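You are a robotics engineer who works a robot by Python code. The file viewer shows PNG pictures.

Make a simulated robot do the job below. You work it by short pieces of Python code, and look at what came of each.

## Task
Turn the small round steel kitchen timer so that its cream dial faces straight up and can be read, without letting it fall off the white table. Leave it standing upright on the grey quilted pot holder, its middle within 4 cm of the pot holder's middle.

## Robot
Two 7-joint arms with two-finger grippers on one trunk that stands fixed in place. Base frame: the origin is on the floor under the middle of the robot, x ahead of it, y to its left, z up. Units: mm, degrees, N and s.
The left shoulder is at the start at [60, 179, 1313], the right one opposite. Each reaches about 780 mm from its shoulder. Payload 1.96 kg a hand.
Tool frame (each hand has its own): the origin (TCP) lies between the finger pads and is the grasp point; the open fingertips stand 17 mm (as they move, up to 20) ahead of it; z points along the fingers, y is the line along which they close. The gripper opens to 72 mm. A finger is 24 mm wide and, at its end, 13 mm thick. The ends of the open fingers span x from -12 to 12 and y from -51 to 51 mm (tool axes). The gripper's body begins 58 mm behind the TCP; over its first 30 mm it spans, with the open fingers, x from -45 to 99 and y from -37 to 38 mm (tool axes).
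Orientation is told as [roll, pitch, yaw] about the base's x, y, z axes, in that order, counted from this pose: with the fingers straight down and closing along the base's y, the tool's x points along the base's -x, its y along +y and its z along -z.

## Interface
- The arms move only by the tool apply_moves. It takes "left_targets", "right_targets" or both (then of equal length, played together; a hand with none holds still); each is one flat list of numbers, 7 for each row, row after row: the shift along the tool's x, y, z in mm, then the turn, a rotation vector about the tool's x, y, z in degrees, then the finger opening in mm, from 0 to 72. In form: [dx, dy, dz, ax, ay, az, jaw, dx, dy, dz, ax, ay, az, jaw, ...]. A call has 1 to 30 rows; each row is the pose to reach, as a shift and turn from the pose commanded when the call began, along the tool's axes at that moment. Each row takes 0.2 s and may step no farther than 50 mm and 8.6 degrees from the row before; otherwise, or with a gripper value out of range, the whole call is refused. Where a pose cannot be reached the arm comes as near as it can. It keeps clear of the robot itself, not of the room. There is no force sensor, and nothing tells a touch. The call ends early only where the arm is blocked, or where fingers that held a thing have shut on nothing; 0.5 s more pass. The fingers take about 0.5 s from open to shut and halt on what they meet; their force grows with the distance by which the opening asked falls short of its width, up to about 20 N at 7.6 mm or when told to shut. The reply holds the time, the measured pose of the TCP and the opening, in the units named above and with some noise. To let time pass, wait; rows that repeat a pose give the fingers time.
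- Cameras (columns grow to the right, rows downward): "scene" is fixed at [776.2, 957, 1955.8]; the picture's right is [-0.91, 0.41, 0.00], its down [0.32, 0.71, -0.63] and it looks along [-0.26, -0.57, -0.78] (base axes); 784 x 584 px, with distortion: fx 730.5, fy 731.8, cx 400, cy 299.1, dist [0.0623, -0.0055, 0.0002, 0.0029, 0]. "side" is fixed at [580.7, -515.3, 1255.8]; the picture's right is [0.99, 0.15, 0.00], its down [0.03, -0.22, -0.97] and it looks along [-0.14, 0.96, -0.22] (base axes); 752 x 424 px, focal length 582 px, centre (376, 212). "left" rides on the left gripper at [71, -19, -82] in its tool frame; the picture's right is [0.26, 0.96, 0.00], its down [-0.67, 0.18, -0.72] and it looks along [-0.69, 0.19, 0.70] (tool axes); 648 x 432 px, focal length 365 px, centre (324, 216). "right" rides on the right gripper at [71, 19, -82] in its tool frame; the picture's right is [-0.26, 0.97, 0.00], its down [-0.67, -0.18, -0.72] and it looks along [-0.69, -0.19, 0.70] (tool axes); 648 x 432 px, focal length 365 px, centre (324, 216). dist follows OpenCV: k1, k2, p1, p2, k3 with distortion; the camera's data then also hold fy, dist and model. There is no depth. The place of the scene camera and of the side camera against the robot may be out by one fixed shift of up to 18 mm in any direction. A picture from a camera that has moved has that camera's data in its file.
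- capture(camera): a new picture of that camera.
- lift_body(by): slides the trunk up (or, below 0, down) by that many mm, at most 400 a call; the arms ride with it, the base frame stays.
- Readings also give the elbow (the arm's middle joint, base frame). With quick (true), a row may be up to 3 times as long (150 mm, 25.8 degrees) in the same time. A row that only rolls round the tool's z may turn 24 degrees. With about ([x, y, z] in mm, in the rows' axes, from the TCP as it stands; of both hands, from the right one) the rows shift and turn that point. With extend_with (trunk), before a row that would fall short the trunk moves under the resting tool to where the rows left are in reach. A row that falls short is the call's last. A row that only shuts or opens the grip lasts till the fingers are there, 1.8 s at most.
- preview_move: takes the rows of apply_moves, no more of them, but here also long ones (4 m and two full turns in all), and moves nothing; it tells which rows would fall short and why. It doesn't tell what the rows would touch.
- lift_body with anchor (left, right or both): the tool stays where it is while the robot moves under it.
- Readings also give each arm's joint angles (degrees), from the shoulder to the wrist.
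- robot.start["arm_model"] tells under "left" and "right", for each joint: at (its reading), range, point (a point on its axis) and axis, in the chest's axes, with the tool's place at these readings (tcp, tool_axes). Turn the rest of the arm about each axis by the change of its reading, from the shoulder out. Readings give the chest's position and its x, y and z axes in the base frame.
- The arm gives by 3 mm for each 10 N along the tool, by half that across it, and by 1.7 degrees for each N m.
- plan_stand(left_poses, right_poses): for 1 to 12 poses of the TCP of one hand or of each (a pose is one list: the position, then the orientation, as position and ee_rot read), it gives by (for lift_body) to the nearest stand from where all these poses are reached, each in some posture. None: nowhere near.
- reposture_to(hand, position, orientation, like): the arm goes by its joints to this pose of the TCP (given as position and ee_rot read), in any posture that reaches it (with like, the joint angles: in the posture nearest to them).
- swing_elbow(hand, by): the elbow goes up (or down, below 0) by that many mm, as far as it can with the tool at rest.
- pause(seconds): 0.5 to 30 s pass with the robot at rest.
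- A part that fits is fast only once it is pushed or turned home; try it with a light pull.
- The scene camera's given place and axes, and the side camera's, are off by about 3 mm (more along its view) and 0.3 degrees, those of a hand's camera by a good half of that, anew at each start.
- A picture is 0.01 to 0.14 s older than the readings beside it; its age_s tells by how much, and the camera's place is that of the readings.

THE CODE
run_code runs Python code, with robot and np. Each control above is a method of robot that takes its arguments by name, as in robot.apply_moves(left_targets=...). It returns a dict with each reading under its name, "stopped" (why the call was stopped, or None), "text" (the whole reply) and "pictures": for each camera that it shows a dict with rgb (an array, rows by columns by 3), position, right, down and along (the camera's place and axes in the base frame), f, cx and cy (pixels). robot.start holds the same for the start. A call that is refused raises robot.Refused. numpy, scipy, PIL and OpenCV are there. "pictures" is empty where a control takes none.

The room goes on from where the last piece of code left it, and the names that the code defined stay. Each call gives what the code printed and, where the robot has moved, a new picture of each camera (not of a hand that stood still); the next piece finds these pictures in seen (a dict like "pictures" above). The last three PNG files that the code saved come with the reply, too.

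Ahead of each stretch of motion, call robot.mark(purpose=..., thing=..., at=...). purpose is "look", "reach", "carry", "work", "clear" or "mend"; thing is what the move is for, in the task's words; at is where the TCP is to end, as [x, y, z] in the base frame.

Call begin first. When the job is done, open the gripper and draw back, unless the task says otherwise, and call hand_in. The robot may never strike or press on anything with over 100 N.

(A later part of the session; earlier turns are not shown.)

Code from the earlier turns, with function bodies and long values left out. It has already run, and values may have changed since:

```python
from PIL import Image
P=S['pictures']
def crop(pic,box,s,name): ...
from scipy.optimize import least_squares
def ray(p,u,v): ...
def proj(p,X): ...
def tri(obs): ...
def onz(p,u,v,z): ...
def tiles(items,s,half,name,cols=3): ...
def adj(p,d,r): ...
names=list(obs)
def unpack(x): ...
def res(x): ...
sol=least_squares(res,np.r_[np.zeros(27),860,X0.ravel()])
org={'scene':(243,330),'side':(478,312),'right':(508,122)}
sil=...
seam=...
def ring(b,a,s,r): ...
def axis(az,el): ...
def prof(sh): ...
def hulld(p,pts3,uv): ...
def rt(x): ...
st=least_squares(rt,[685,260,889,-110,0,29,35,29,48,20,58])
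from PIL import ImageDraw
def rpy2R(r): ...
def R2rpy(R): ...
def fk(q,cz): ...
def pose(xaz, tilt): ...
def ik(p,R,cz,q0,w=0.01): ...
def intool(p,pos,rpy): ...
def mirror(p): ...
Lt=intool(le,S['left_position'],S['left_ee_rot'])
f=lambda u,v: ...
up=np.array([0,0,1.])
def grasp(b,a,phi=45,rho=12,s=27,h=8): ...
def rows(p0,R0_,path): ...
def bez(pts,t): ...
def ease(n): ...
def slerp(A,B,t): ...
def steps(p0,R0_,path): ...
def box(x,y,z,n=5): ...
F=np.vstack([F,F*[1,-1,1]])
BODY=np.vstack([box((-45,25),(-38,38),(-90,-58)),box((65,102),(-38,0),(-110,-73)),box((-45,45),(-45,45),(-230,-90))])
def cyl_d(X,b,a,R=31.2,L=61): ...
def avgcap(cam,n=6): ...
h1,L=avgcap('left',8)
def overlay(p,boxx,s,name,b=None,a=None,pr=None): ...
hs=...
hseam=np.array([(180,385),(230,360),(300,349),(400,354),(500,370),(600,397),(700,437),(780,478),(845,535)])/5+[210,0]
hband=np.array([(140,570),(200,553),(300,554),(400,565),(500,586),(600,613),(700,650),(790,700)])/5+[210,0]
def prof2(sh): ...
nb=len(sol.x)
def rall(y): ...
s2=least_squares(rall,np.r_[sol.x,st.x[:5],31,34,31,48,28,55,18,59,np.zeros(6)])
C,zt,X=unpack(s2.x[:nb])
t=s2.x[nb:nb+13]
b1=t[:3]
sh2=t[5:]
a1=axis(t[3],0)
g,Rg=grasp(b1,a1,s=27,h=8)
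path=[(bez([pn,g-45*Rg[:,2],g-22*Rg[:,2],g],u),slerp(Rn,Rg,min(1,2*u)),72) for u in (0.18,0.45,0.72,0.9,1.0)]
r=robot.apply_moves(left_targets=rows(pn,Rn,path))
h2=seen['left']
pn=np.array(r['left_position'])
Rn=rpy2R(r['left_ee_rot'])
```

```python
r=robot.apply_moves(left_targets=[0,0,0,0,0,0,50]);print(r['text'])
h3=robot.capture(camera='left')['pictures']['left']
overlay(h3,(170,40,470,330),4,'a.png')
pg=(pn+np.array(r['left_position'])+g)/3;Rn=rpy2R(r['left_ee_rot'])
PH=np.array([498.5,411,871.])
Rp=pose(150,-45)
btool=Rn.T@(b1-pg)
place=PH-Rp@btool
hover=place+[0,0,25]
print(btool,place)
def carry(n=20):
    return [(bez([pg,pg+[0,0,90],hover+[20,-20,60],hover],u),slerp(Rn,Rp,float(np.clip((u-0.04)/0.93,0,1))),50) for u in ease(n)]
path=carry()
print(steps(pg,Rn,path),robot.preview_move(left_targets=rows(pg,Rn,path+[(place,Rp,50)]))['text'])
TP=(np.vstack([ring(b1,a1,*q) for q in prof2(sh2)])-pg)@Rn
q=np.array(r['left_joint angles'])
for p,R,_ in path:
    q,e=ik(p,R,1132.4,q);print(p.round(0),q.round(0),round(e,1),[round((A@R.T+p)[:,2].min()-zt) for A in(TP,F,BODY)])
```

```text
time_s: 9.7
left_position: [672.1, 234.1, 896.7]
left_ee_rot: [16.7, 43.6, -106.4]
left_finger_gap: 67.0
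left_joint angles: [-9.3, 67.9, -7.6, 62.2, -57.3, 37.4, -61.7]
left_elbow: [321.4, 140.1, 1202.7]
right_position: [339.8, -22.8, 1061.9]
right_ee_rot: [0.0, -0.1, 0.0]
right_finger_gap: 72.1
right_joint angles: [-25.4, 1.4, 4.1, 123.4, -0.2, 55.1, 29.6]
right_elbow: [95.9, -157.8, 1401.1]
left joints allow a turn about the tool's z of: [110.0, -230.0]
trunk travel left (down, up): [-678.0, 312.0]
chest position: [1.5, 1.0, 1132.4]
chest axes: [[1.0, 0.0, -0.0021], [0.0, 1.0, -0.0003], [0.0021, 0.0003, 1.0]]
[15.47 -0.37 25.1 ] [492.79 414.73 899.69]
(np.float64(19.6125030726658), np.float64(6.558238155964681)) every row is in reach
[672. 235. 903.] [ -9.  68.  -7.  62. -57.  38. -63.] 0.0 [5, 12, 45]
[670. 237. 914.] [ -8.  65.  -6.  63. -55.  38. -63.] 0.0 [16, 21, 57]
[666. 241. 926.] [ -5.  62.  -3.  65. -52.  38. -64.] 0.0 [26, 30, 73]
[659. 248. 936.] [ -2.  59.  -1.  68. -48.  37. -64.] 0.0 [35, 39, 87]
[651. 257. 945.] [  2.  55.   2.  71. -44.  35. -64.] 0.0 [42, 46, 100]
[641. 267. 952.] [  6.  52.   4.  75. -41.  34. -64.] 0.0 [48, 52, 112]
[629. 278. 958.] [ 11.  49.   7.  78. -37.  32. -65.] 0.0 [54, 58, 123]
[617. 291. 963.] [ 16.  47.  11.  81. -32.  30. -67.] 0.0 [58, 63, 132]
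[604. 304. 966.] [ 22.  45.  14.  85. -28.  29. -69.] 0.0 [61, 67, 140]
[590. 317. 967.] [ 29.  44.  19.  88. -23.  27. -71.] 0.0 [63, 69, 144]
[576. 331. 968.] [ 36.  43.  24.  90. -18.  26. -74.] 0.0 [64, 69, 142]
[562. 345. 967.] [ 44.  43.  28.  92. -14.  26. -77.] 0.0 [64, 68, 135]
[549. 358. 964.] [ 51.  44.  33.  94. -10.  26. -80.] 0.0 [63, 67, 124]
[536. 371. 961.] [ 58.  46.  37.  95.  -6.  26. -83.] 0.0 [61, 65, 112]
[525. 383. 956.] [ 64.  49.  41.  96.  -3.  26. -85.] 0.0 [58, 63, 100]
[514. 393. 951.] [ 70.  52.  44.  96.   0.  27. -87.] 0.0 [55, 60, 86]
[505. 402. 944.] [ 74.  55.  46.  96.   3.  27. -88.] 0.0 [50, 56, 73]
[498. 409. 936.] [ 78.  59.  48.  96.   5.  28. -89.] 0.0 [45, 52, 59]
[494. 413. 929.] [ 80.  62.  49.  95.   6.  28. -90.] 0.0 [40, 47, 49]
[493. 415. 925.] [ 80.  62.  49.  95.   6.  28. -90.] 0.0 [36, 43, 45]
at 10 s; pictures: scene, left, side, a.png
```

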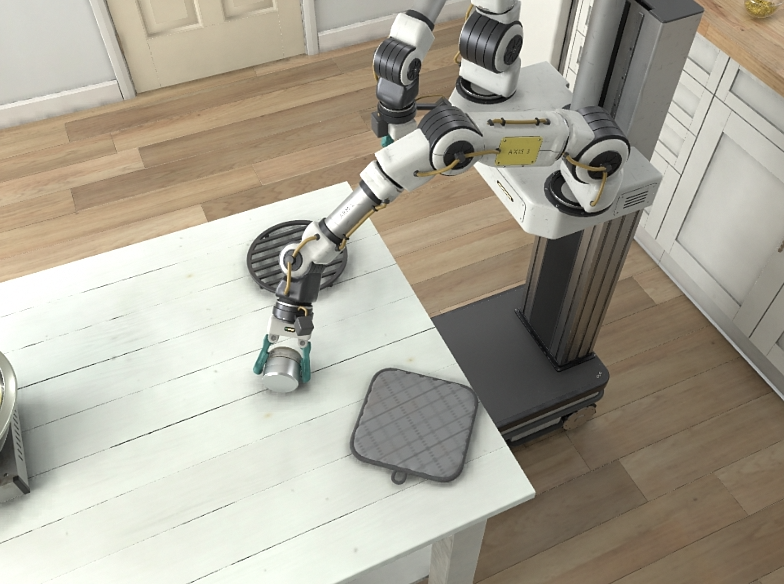

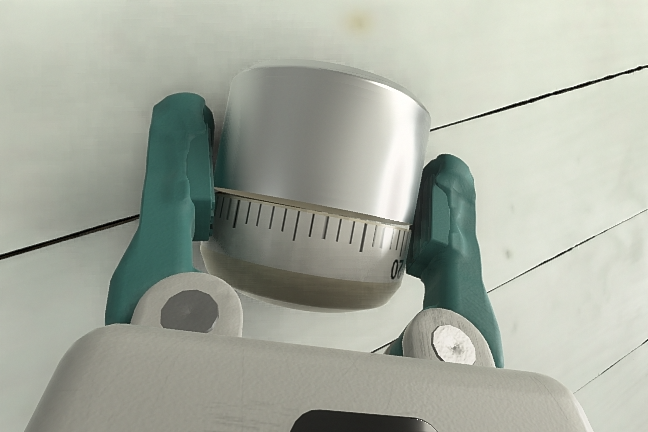

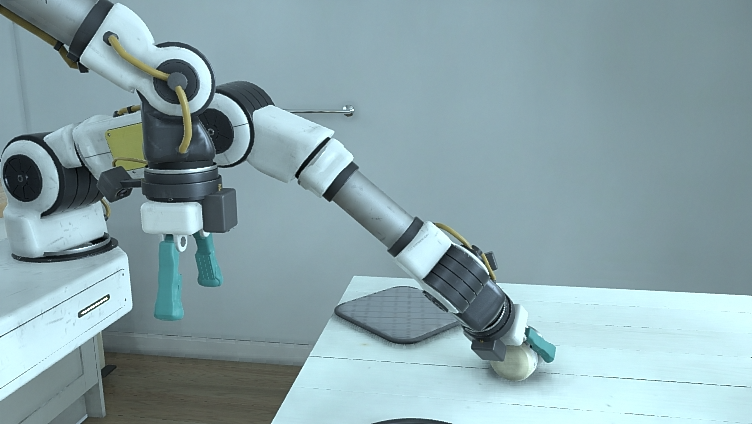

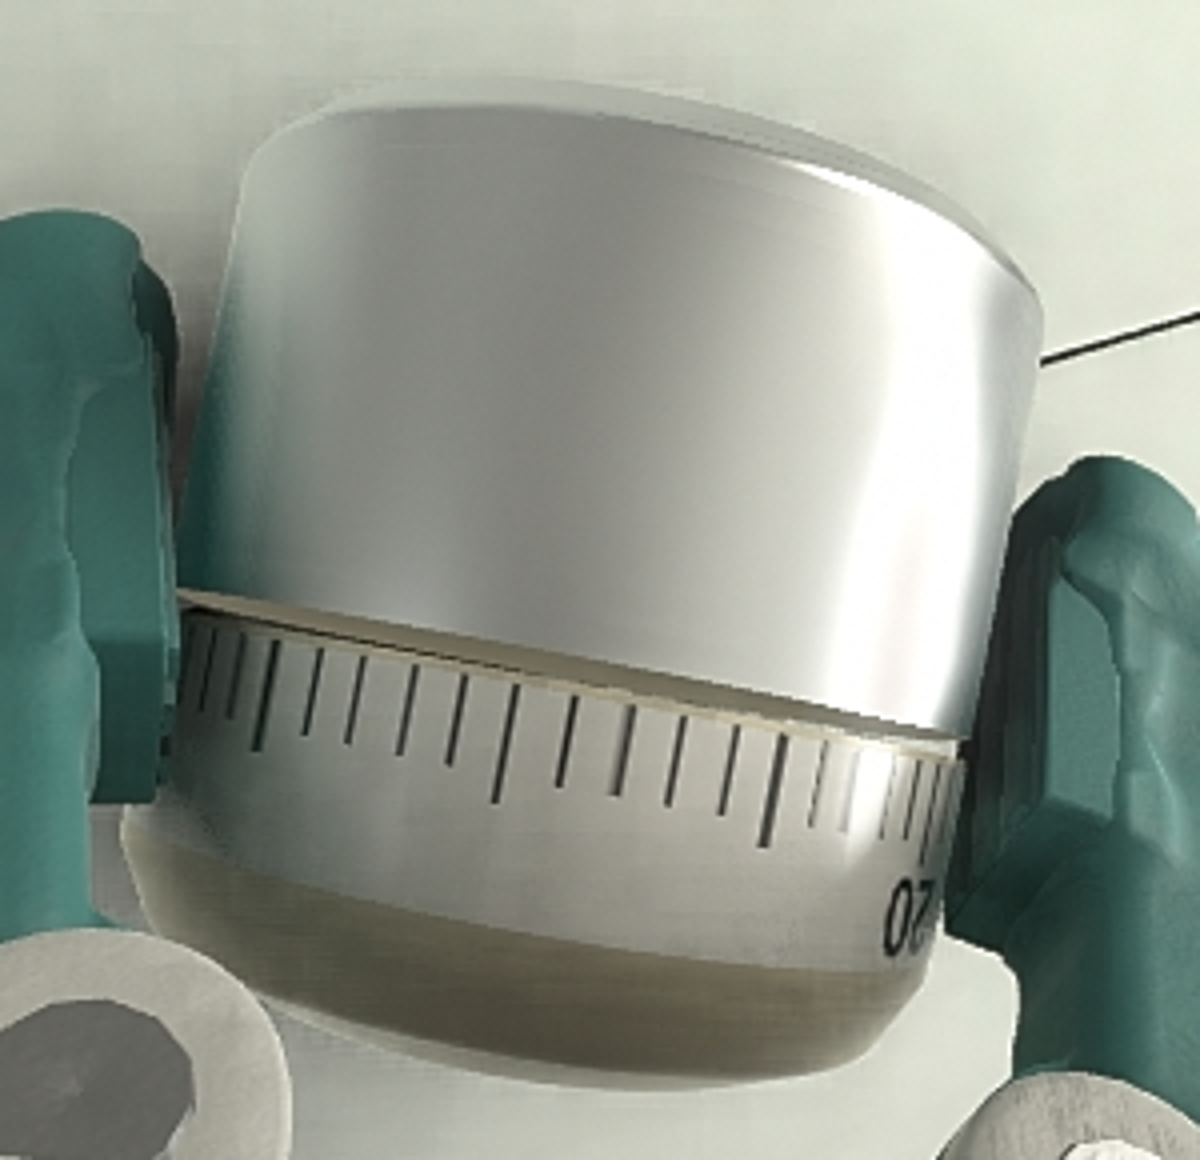

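```python
hover=place+[0,0,20]
path=[(bez([pg,pg+[0,0,70],hover+[20,-20,40],hover],u),slerp(Rn,Rp,float(np.clip((u-0.04)/0.95,0,1))),50) for u in ease(19)]
print(steps(pg,Rn,path),[[round((A@R.T+p)[:,2].min()-zt) for A in(TP,F,BODY)] for p,R,_ in path])
pv=robot.preview_move(left_targets=rows(pg,Rn,path))['text'];print(pv)
if 'every row' in pv:
    robot.mark(purpose='carry',thing='small round steel kitchen timer',at=[float(v) for v in place])
    r=robot.apply_moves(left_targets=rows(pg,Rn,path));print(r['text'],hover,R2rpy(Rp))
```

```text
(np.float64(20.699584927659654), np.float64(6.7891452707118916)) [[4, 11, 44], [13, 18, 54], [20, 25, 68], [27, 31, 80], [32, 36, 91], [36, 41, 101], [40, 44, 110], [43, 48, 118], [44, 51, 125], [46, 51, 126], [46, 51, 123], [45, 50, 113], [44, 49, 101], [43, 48, 90], [41, 46, 78], [39, 44, 65], [36, 42, 53], [33, 40, 44], [31, 38, 40]]
every row is in reach
time_s: 14.5
left_position: [493.4, 415.3, 921.1]
left_ee_rot: [0.2, -44.8, -30.1]
left_finger_gap: 65.9
left_joint angles: [80.9, 62.8, 49.4, 95.6, 4.5, 27.6, -88.8]
left_elbow: [123.9, 421.3, 1235.3]
right_position: [340.0, -21.7, 1063.1]
right_ee_rot: [-0.1, -0.1, 0.0]
right_finger_gap: 72.1
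right_joint angles: [-25.3, 1.5, 4.0, 123.3, -0.2, 55.1, 29.3]
right_elbow: [96.5, -161.0, 1402.1]
left joints allow a turn about the tool's z of: [130.0, -300.0]
trunk travel left (down, up): [-678.0, 312.0]
chest position: [1.5, 1.5, 1132.2]
chest axes: [[1.0, 0.0, -0.0014], [0.0, 1.0, -0.0016], [0.0014, 0.0016, 1.0]] [492.79 414.73 919.69] [  0. -45. -30.]
at 15 s; pictures: scene, left, side
```

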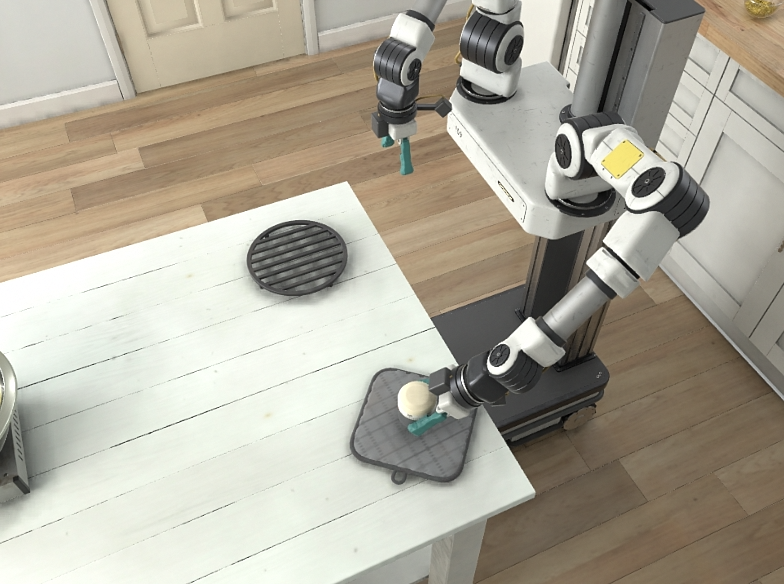

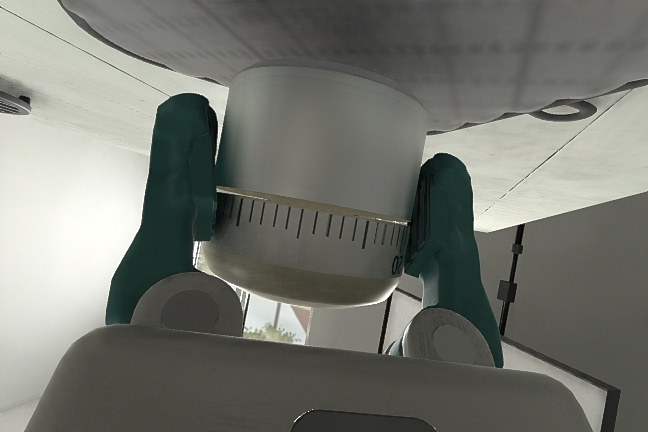

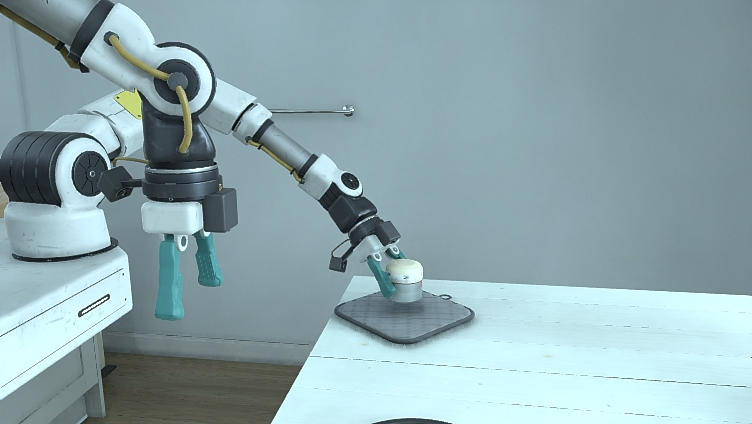

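```python
h4=seen['left'];pn=np.array(r['left_position']);Rn=rpy2R(r['left_ee_rot'])
print(h4['position'],intool(h4,pn,r['left_ee_rot'])['position'])
hb=dict(h4);hb['rgb']=(255*(h4['rgb']/255.)**0.6).astype(np.uint8)
overlay(hb,(170,40,470,330),4,'a.png')
im=Image.fromarray(np.clip((h4['rgb'][:250].astype(float)-30)*2.2,0,255).astype(np.uint8)).resize((648*3,750),Image.BICUBIC);d=ImageDraw.Draw(im)
for n,Xi in zip(names+['PH'],list(X)+[PH]):
    u,v=proj(h4,Xi)[0]*3;d.ellipse((u-4,v-4,u+4,v+4),outline='red');d.text((u+6,v),n,fill='red');print(n,u/3,v/3)
im.save('b.png')
ss=adj(seen['side'],C['side']['position']-P['side']['position'],s2.x[9:12])
overlay(ss,(320,230,480,350),7,'c.png',pn+Rn@btool,up,prof2(sh2))
```

```text
[389.8 452.6 927.9] [ 72.08 -19.4  -81.23]
cR -740.3341730319544 -102.37933402819186
cL -589.1906768859291 490.8025001963793
k1 -56.86639296841361 -75.57895150606953
k2 145.13663040566948 102.67549810483801
k3 -96.08815028040664 -23.43451722273136
k4 -349.71443163011446 -46.32080177399081
k5 295.50900147154135 145.25869606565328
loop 566.1513447791705 114.710073052839
q1 536.4748006230346 55.44864263785601
q2 264.2706082558429 57.42662284752731
PH 344.8814984403121 42.28341102744267
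at 15 s; pictures: a.png, b.png, c.png
```

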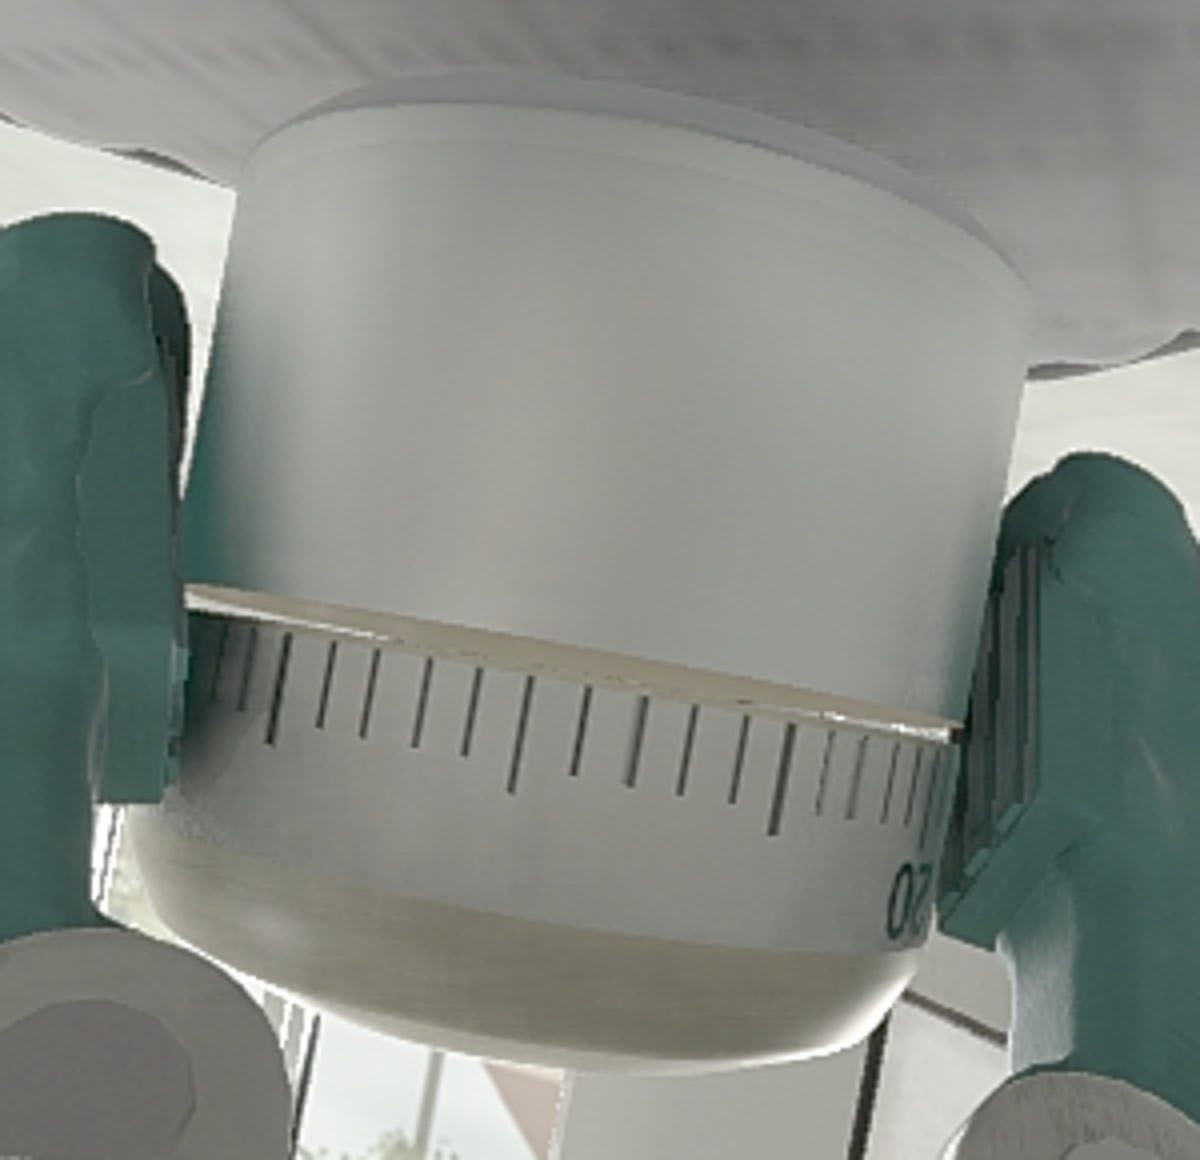

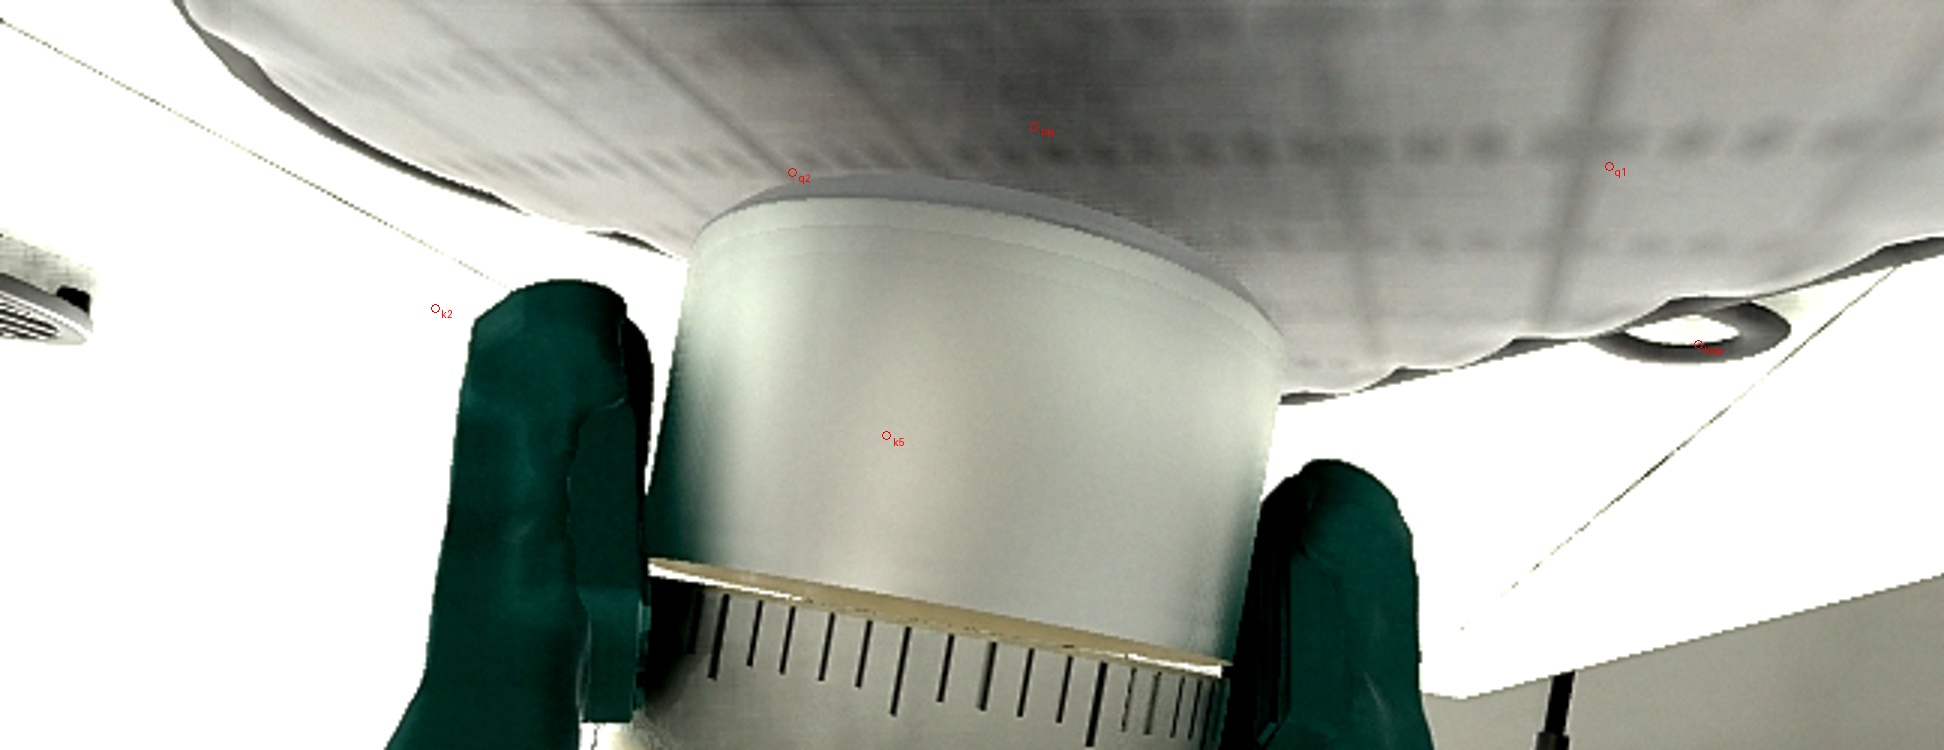

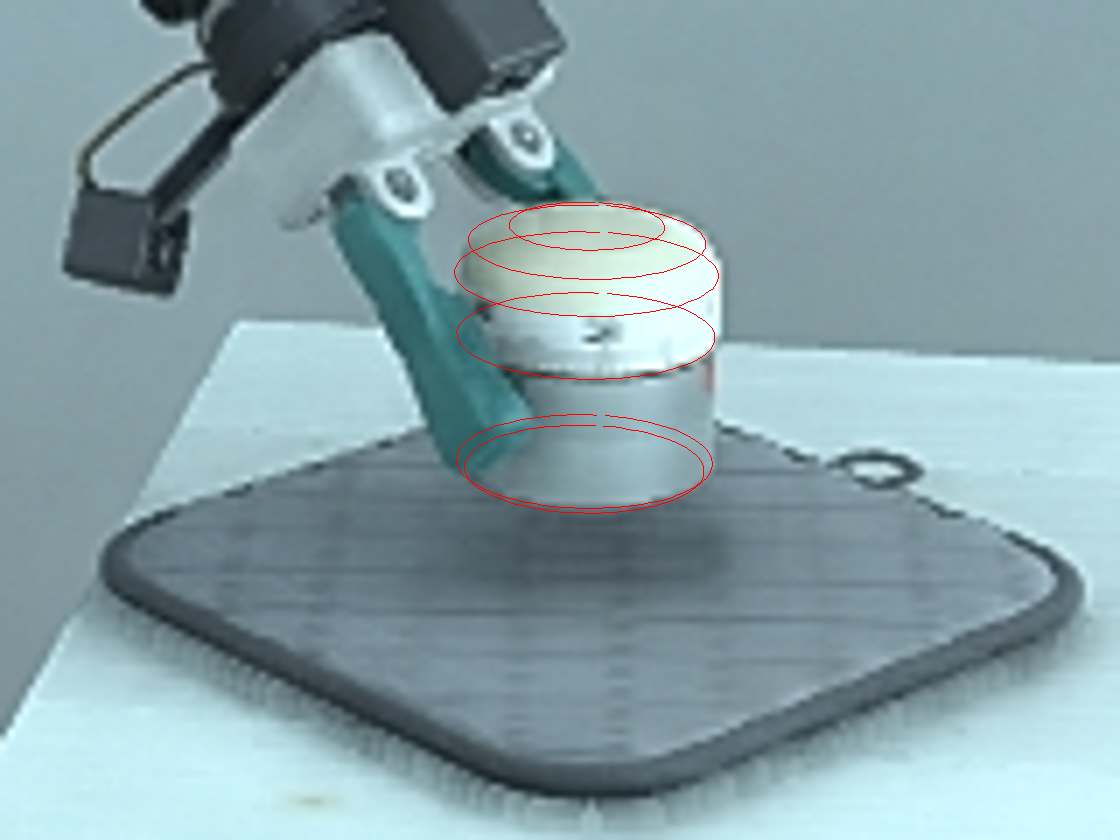

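```python
f4=lambda L:np.array(L)/4+[170,40]
base=f4([(330,97),(400,78),(500,68),(600,78),(700,100),(800,133),(900,183),(960,222)])
sl=f4([(236,185),(215,340),(195,480),(1027,380),(1005,520),(980,660),(130,850),(930,930),(160,930),(300,1005),(450,1050),(600,1072),(750,1066),(850,1038)])
sm=f4([(200,597),(400,627),(600,662),(800,703),(940,730)])
bd=f4([(200,845),(330,885),(500,915),(700,942),(850,952)])
def rf(x):
    b=x[:3];a=np.array([x[3],x[4],1]);a/=np.linalg.norm(a)
    pts=np.vstack([ring(b,a,*q) for q in prof2(sh2)])
    return np.r_[hulld(h4,pts,sl),hulld(h4,ring(b,a,x[5],28.9),base),hulld(h4,ring(b,a,sh2[1],sh2[0]),sm),hulld(h4,ring(b,a,sh2[3],sh2[2]),bd)]
s4=least_squares(rf,np.r_[pn+Rn@btool,0.01,0,0]);print(s4.x,np.degrees(s4.x[3:5]),np.abs(s4.fun).mean())
for n,uv in(('q1',(1592/3,143/3)),('q2',(780/3,160/3)),('loop',(1690/3,330/3))):
    o,d=ray(h4,*uv);Xi=X[names.index(n)];k=((Xi-o)[:2]@d[:2])/(d[:2]@d[:2]);print(n,o+k*d,Xi)
```

```text
[498.18 410.17 890.56   0.01  -0.01  -0.26] [ 0.72 -0.29] 0.9713889568219207
q1 [504.   465.02 868.94] [503.81 466.81 871.24]
q2 [510.91 372.59 869.35] [511.93 374.14 870.4 ]
loop [566.79 488.62 863.37] [566.53 489.89 865.38]
at 15 s; pictures: none, as the robot has not moved
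```

```python
tgt=pn+[0,0,-21.5]
robot.mark(purpose='carry',thing='small round steel kitchen timer',at=[float(v) for v in tgt])
path=[(pn+[0,0,-dz],Rn,50) for dz in(7,14,19,21.5)]
r=robot.apply_moves(left_targets=rows(pn,Rn,path));print(r['text'])
h5=robot.capture(camera='left')['pictures']['left']
hb=dict(h5);hb['rgb']=(255*(h5['rgb']/255.)**0.6).astype(np.uint8)
overlay(hb,(170,40,470,330),4,'a.png')
overlay(robot.capture(camera='side')['pictures']['side'],(320,230,480,350),7,'c.png')
print(h5['position'])
```

```text
time_s: 15.6
left_position: [492.0, 416.5, 899.5]
left_ee_rot: [0.3, -44.8, -30.1]
left_finger_gap: 65.9
left_joint angles: [80.4, 66.0, 48.5, 94.5, 3.7, 26.2, -90.4]
left_elbow: [128.4, 425.9, 1221.2]
right_position: [340.0, -21.7, 1063.2]
right_ee_rot: [-0.1, -0.1, 0.0]
right_finger_gap: 72.1
right_joint angles: [-25.3, 1.5, 4.0, 123.3, -0.1, 55.1, 29.3]
right_elbow: [96.5, -161.0, 1402.1]
left joints allow a turn about the tool's z of: [120.0, -300.0]
trunk travel left (down, up): [-678.0, 312.0]
chest position: [1.5, 1.5, 1132.3]
chest axes: [[1.0, 0.0, -0.0014], [0.0, 1.0, -0.0016], [0.0014, 0.0016, 1.0]]
[389.5 451.9 907. ]
at 16 s; pictures: scene, left, side, a.png, c.png
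```

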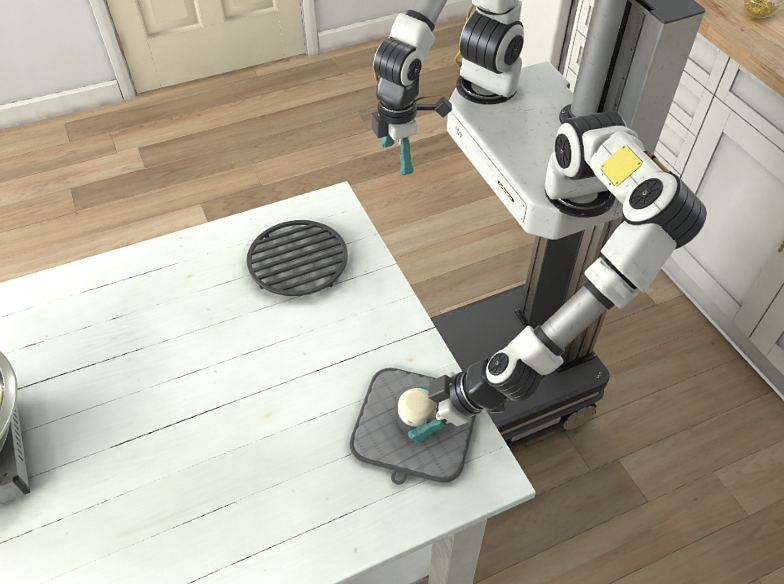

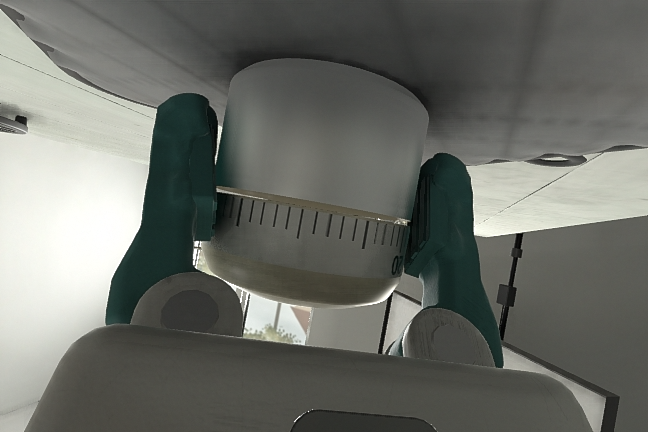

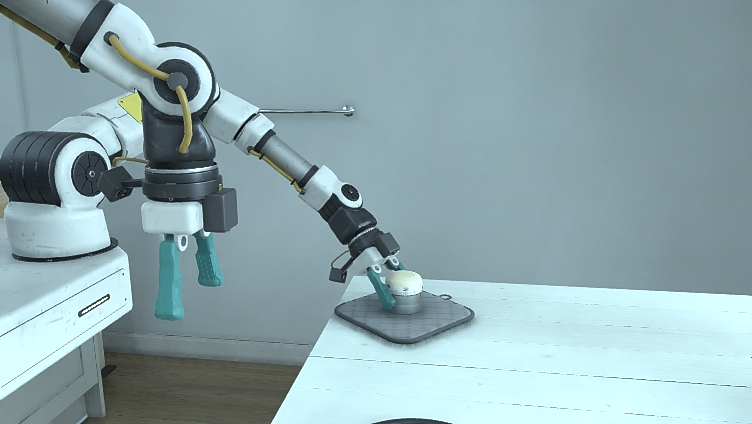

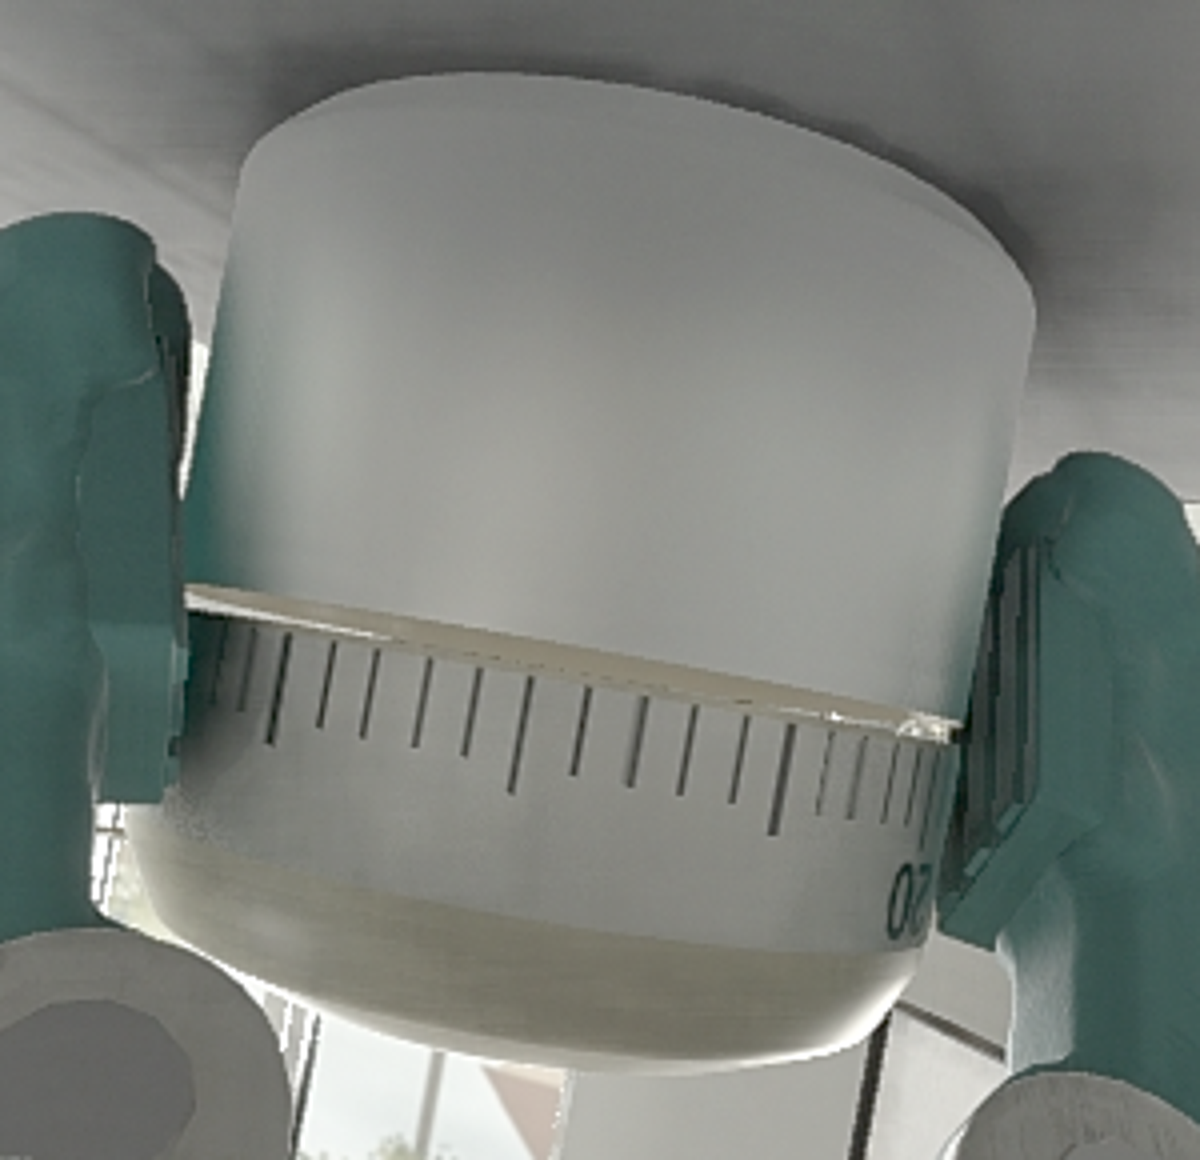

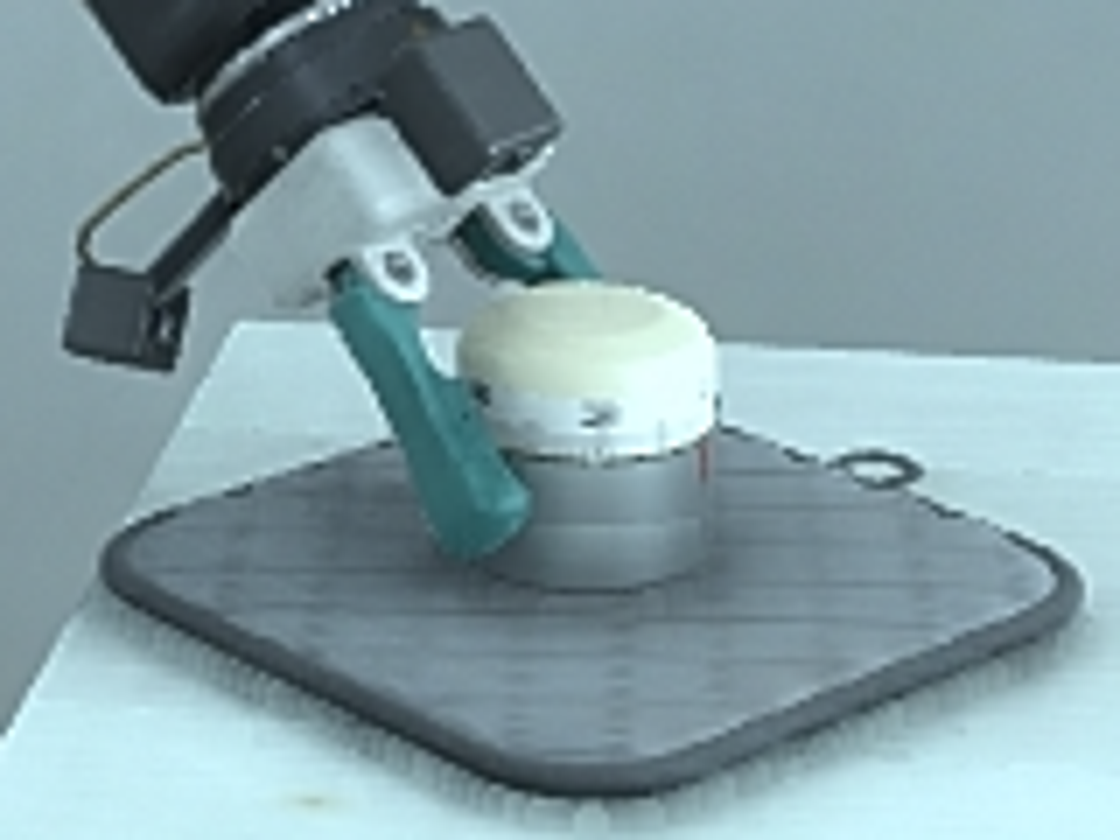

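```python
pn=np.array(r['left_position']);Rn=rpy2R(r['left_ee_rot'])
T=[0,0,0,0,0,0,72]
for d in(8,25,55,90,120,135):T+=[0,0,-d,0,0,0,72]
pv=robot.preview_move(left_targets=T)['text'];print(pv)
if 'every row' in pv:
    robot.mark(purpose='clear',thing='small round steel kitchen timer',at=[float(v) for v in pn-135*Rn[:,2]])
    r=robot.apply_moves(left_targets=T);print(r['text'])
```

```text
every row is in reach
time_s: 18.0
left_position: [410.3, 462.6, 995.6]
left_ee_rot: [0.0, -44.7, -30.0]
left_finger_gap: 71.9
left_joint angles: [99.7, 51.3, 56.5, 102.4, 6.4, 40.4, -92.2]
left_elbow: [53.1, 402.7, 1285.4]
right_position: [339.8, -21.8, 1063.2]
right_ee_rot: [-0.1, -0.1, 0.0]
right_finger_gap: 72.1
right_joint angles: [-25.3, 1.6, 4.0, 123.2, -0.2, 55.1, 29.3]
right_elbow: [94.5, -156.3, 1402.6]
left joints allow a turn about the tool's z of: [120.0, -290.0]
trunk travel left (down, up): [-678.0, 312.0]
chest position: [1.0, 1.4, 1132.2]
chest axes: [[1.0, 0.0, -0.0009], [0.0, 1.0, -0.0015], [0.0009, 0.0015, 1.0]]
at 18 s; pictures: scene, left, side
```

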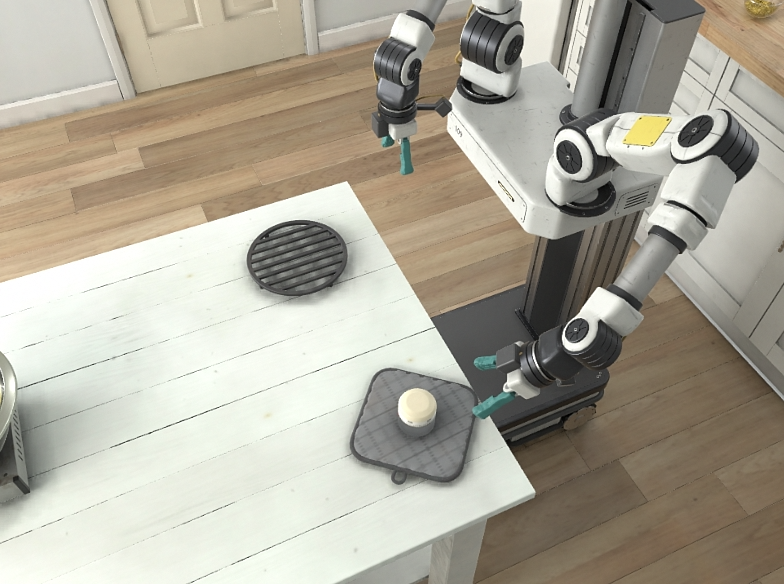

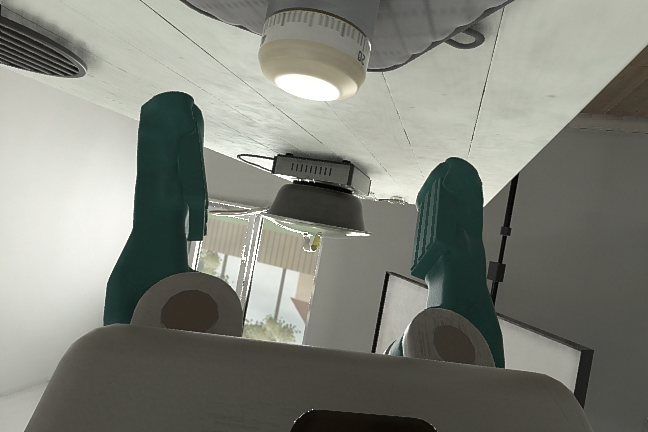

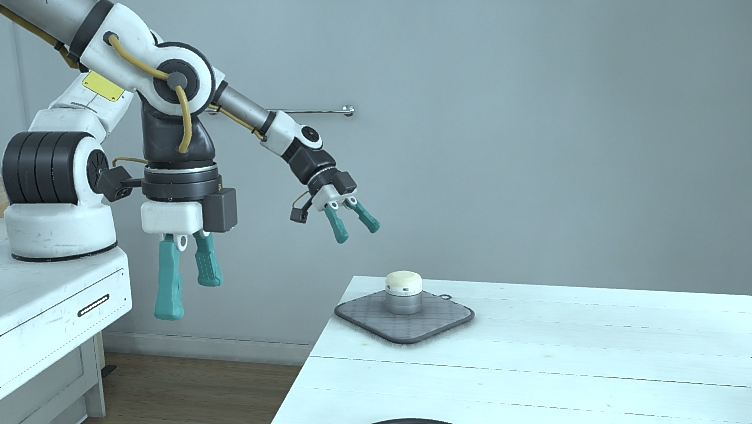

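```python
top,e=tri([(C['scene'],417.5,403.5),(C['side'],403.8,273.8),(seen['left'],307,87)])
mid=np.mean([onz(C['scene'],335+u/6,355+v/6,867) for u,v in[(275,92),(838,222),(735,738),(108,595)]],0)
print(top,e,mid,np.linalg.norm((top-mid)[:2]))
for c,bx,n in(('scene',(335,355,495,495),'a.png'),('side',(320,240,480,360),'b.png')):
    p=dict(C[c]);p['rgb']=seen[c]['rgb'];overlay(p,bx,6,n,top-[0,0,61.3],up,prof2(sh2))
```

```text
[498.62 412.08 931.16] [2.9, 2.1, 3.3] [499.19 411.93 867.  ] 0.5924683811625181
at 18 s; pictures: a.png, b.png
```

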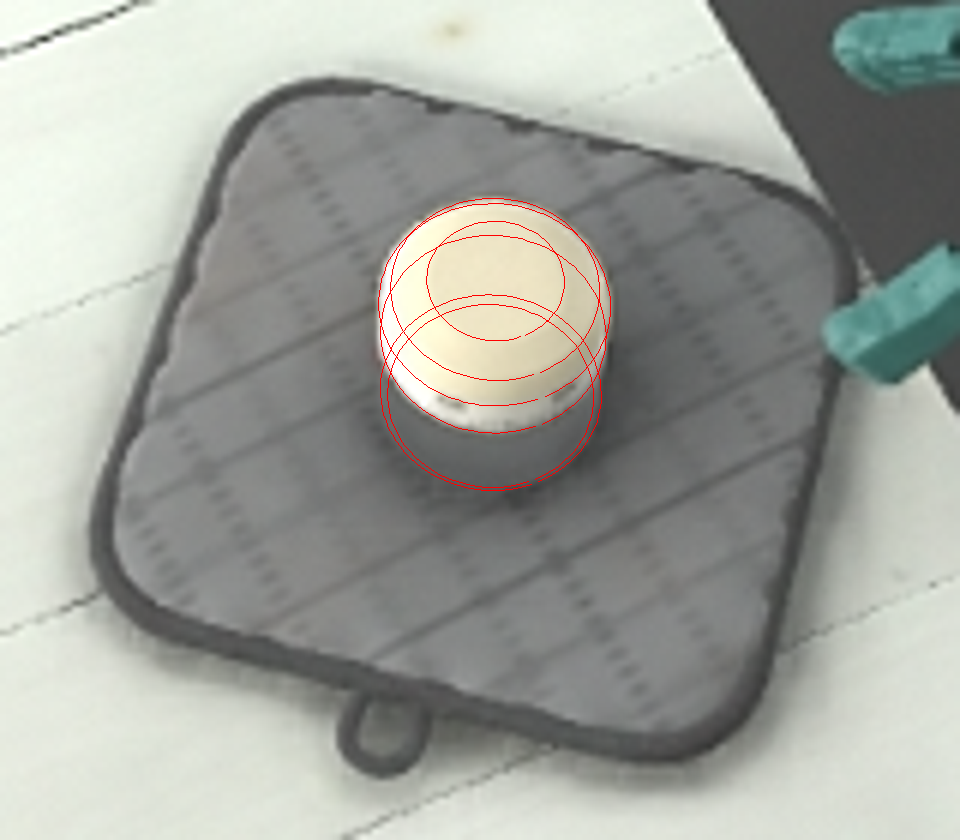

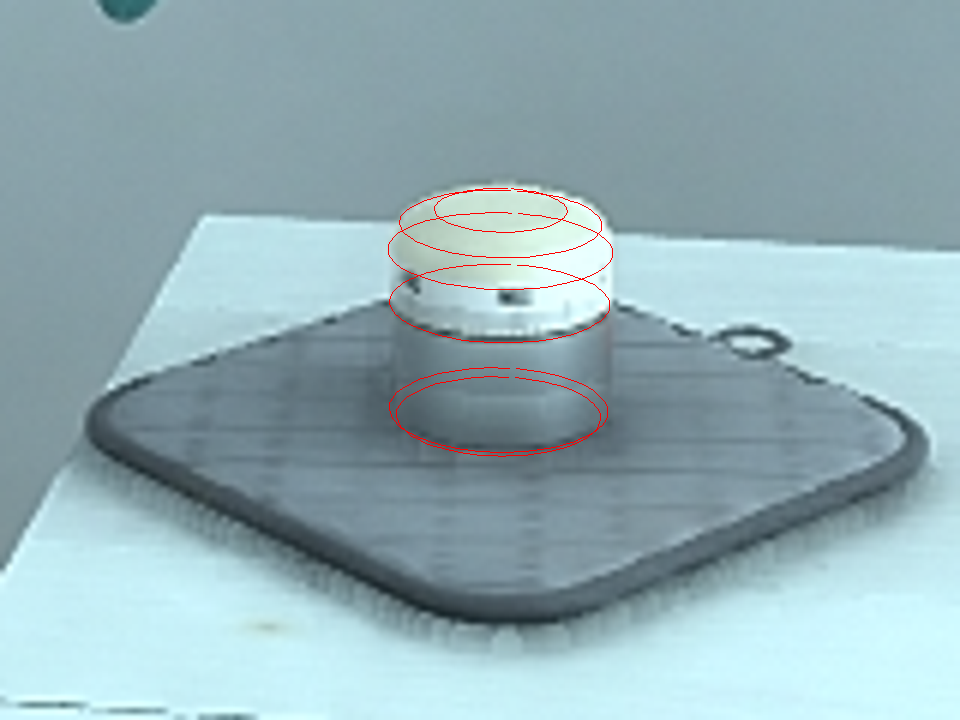

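Request:
hand_in()

```text
Handed in.
```

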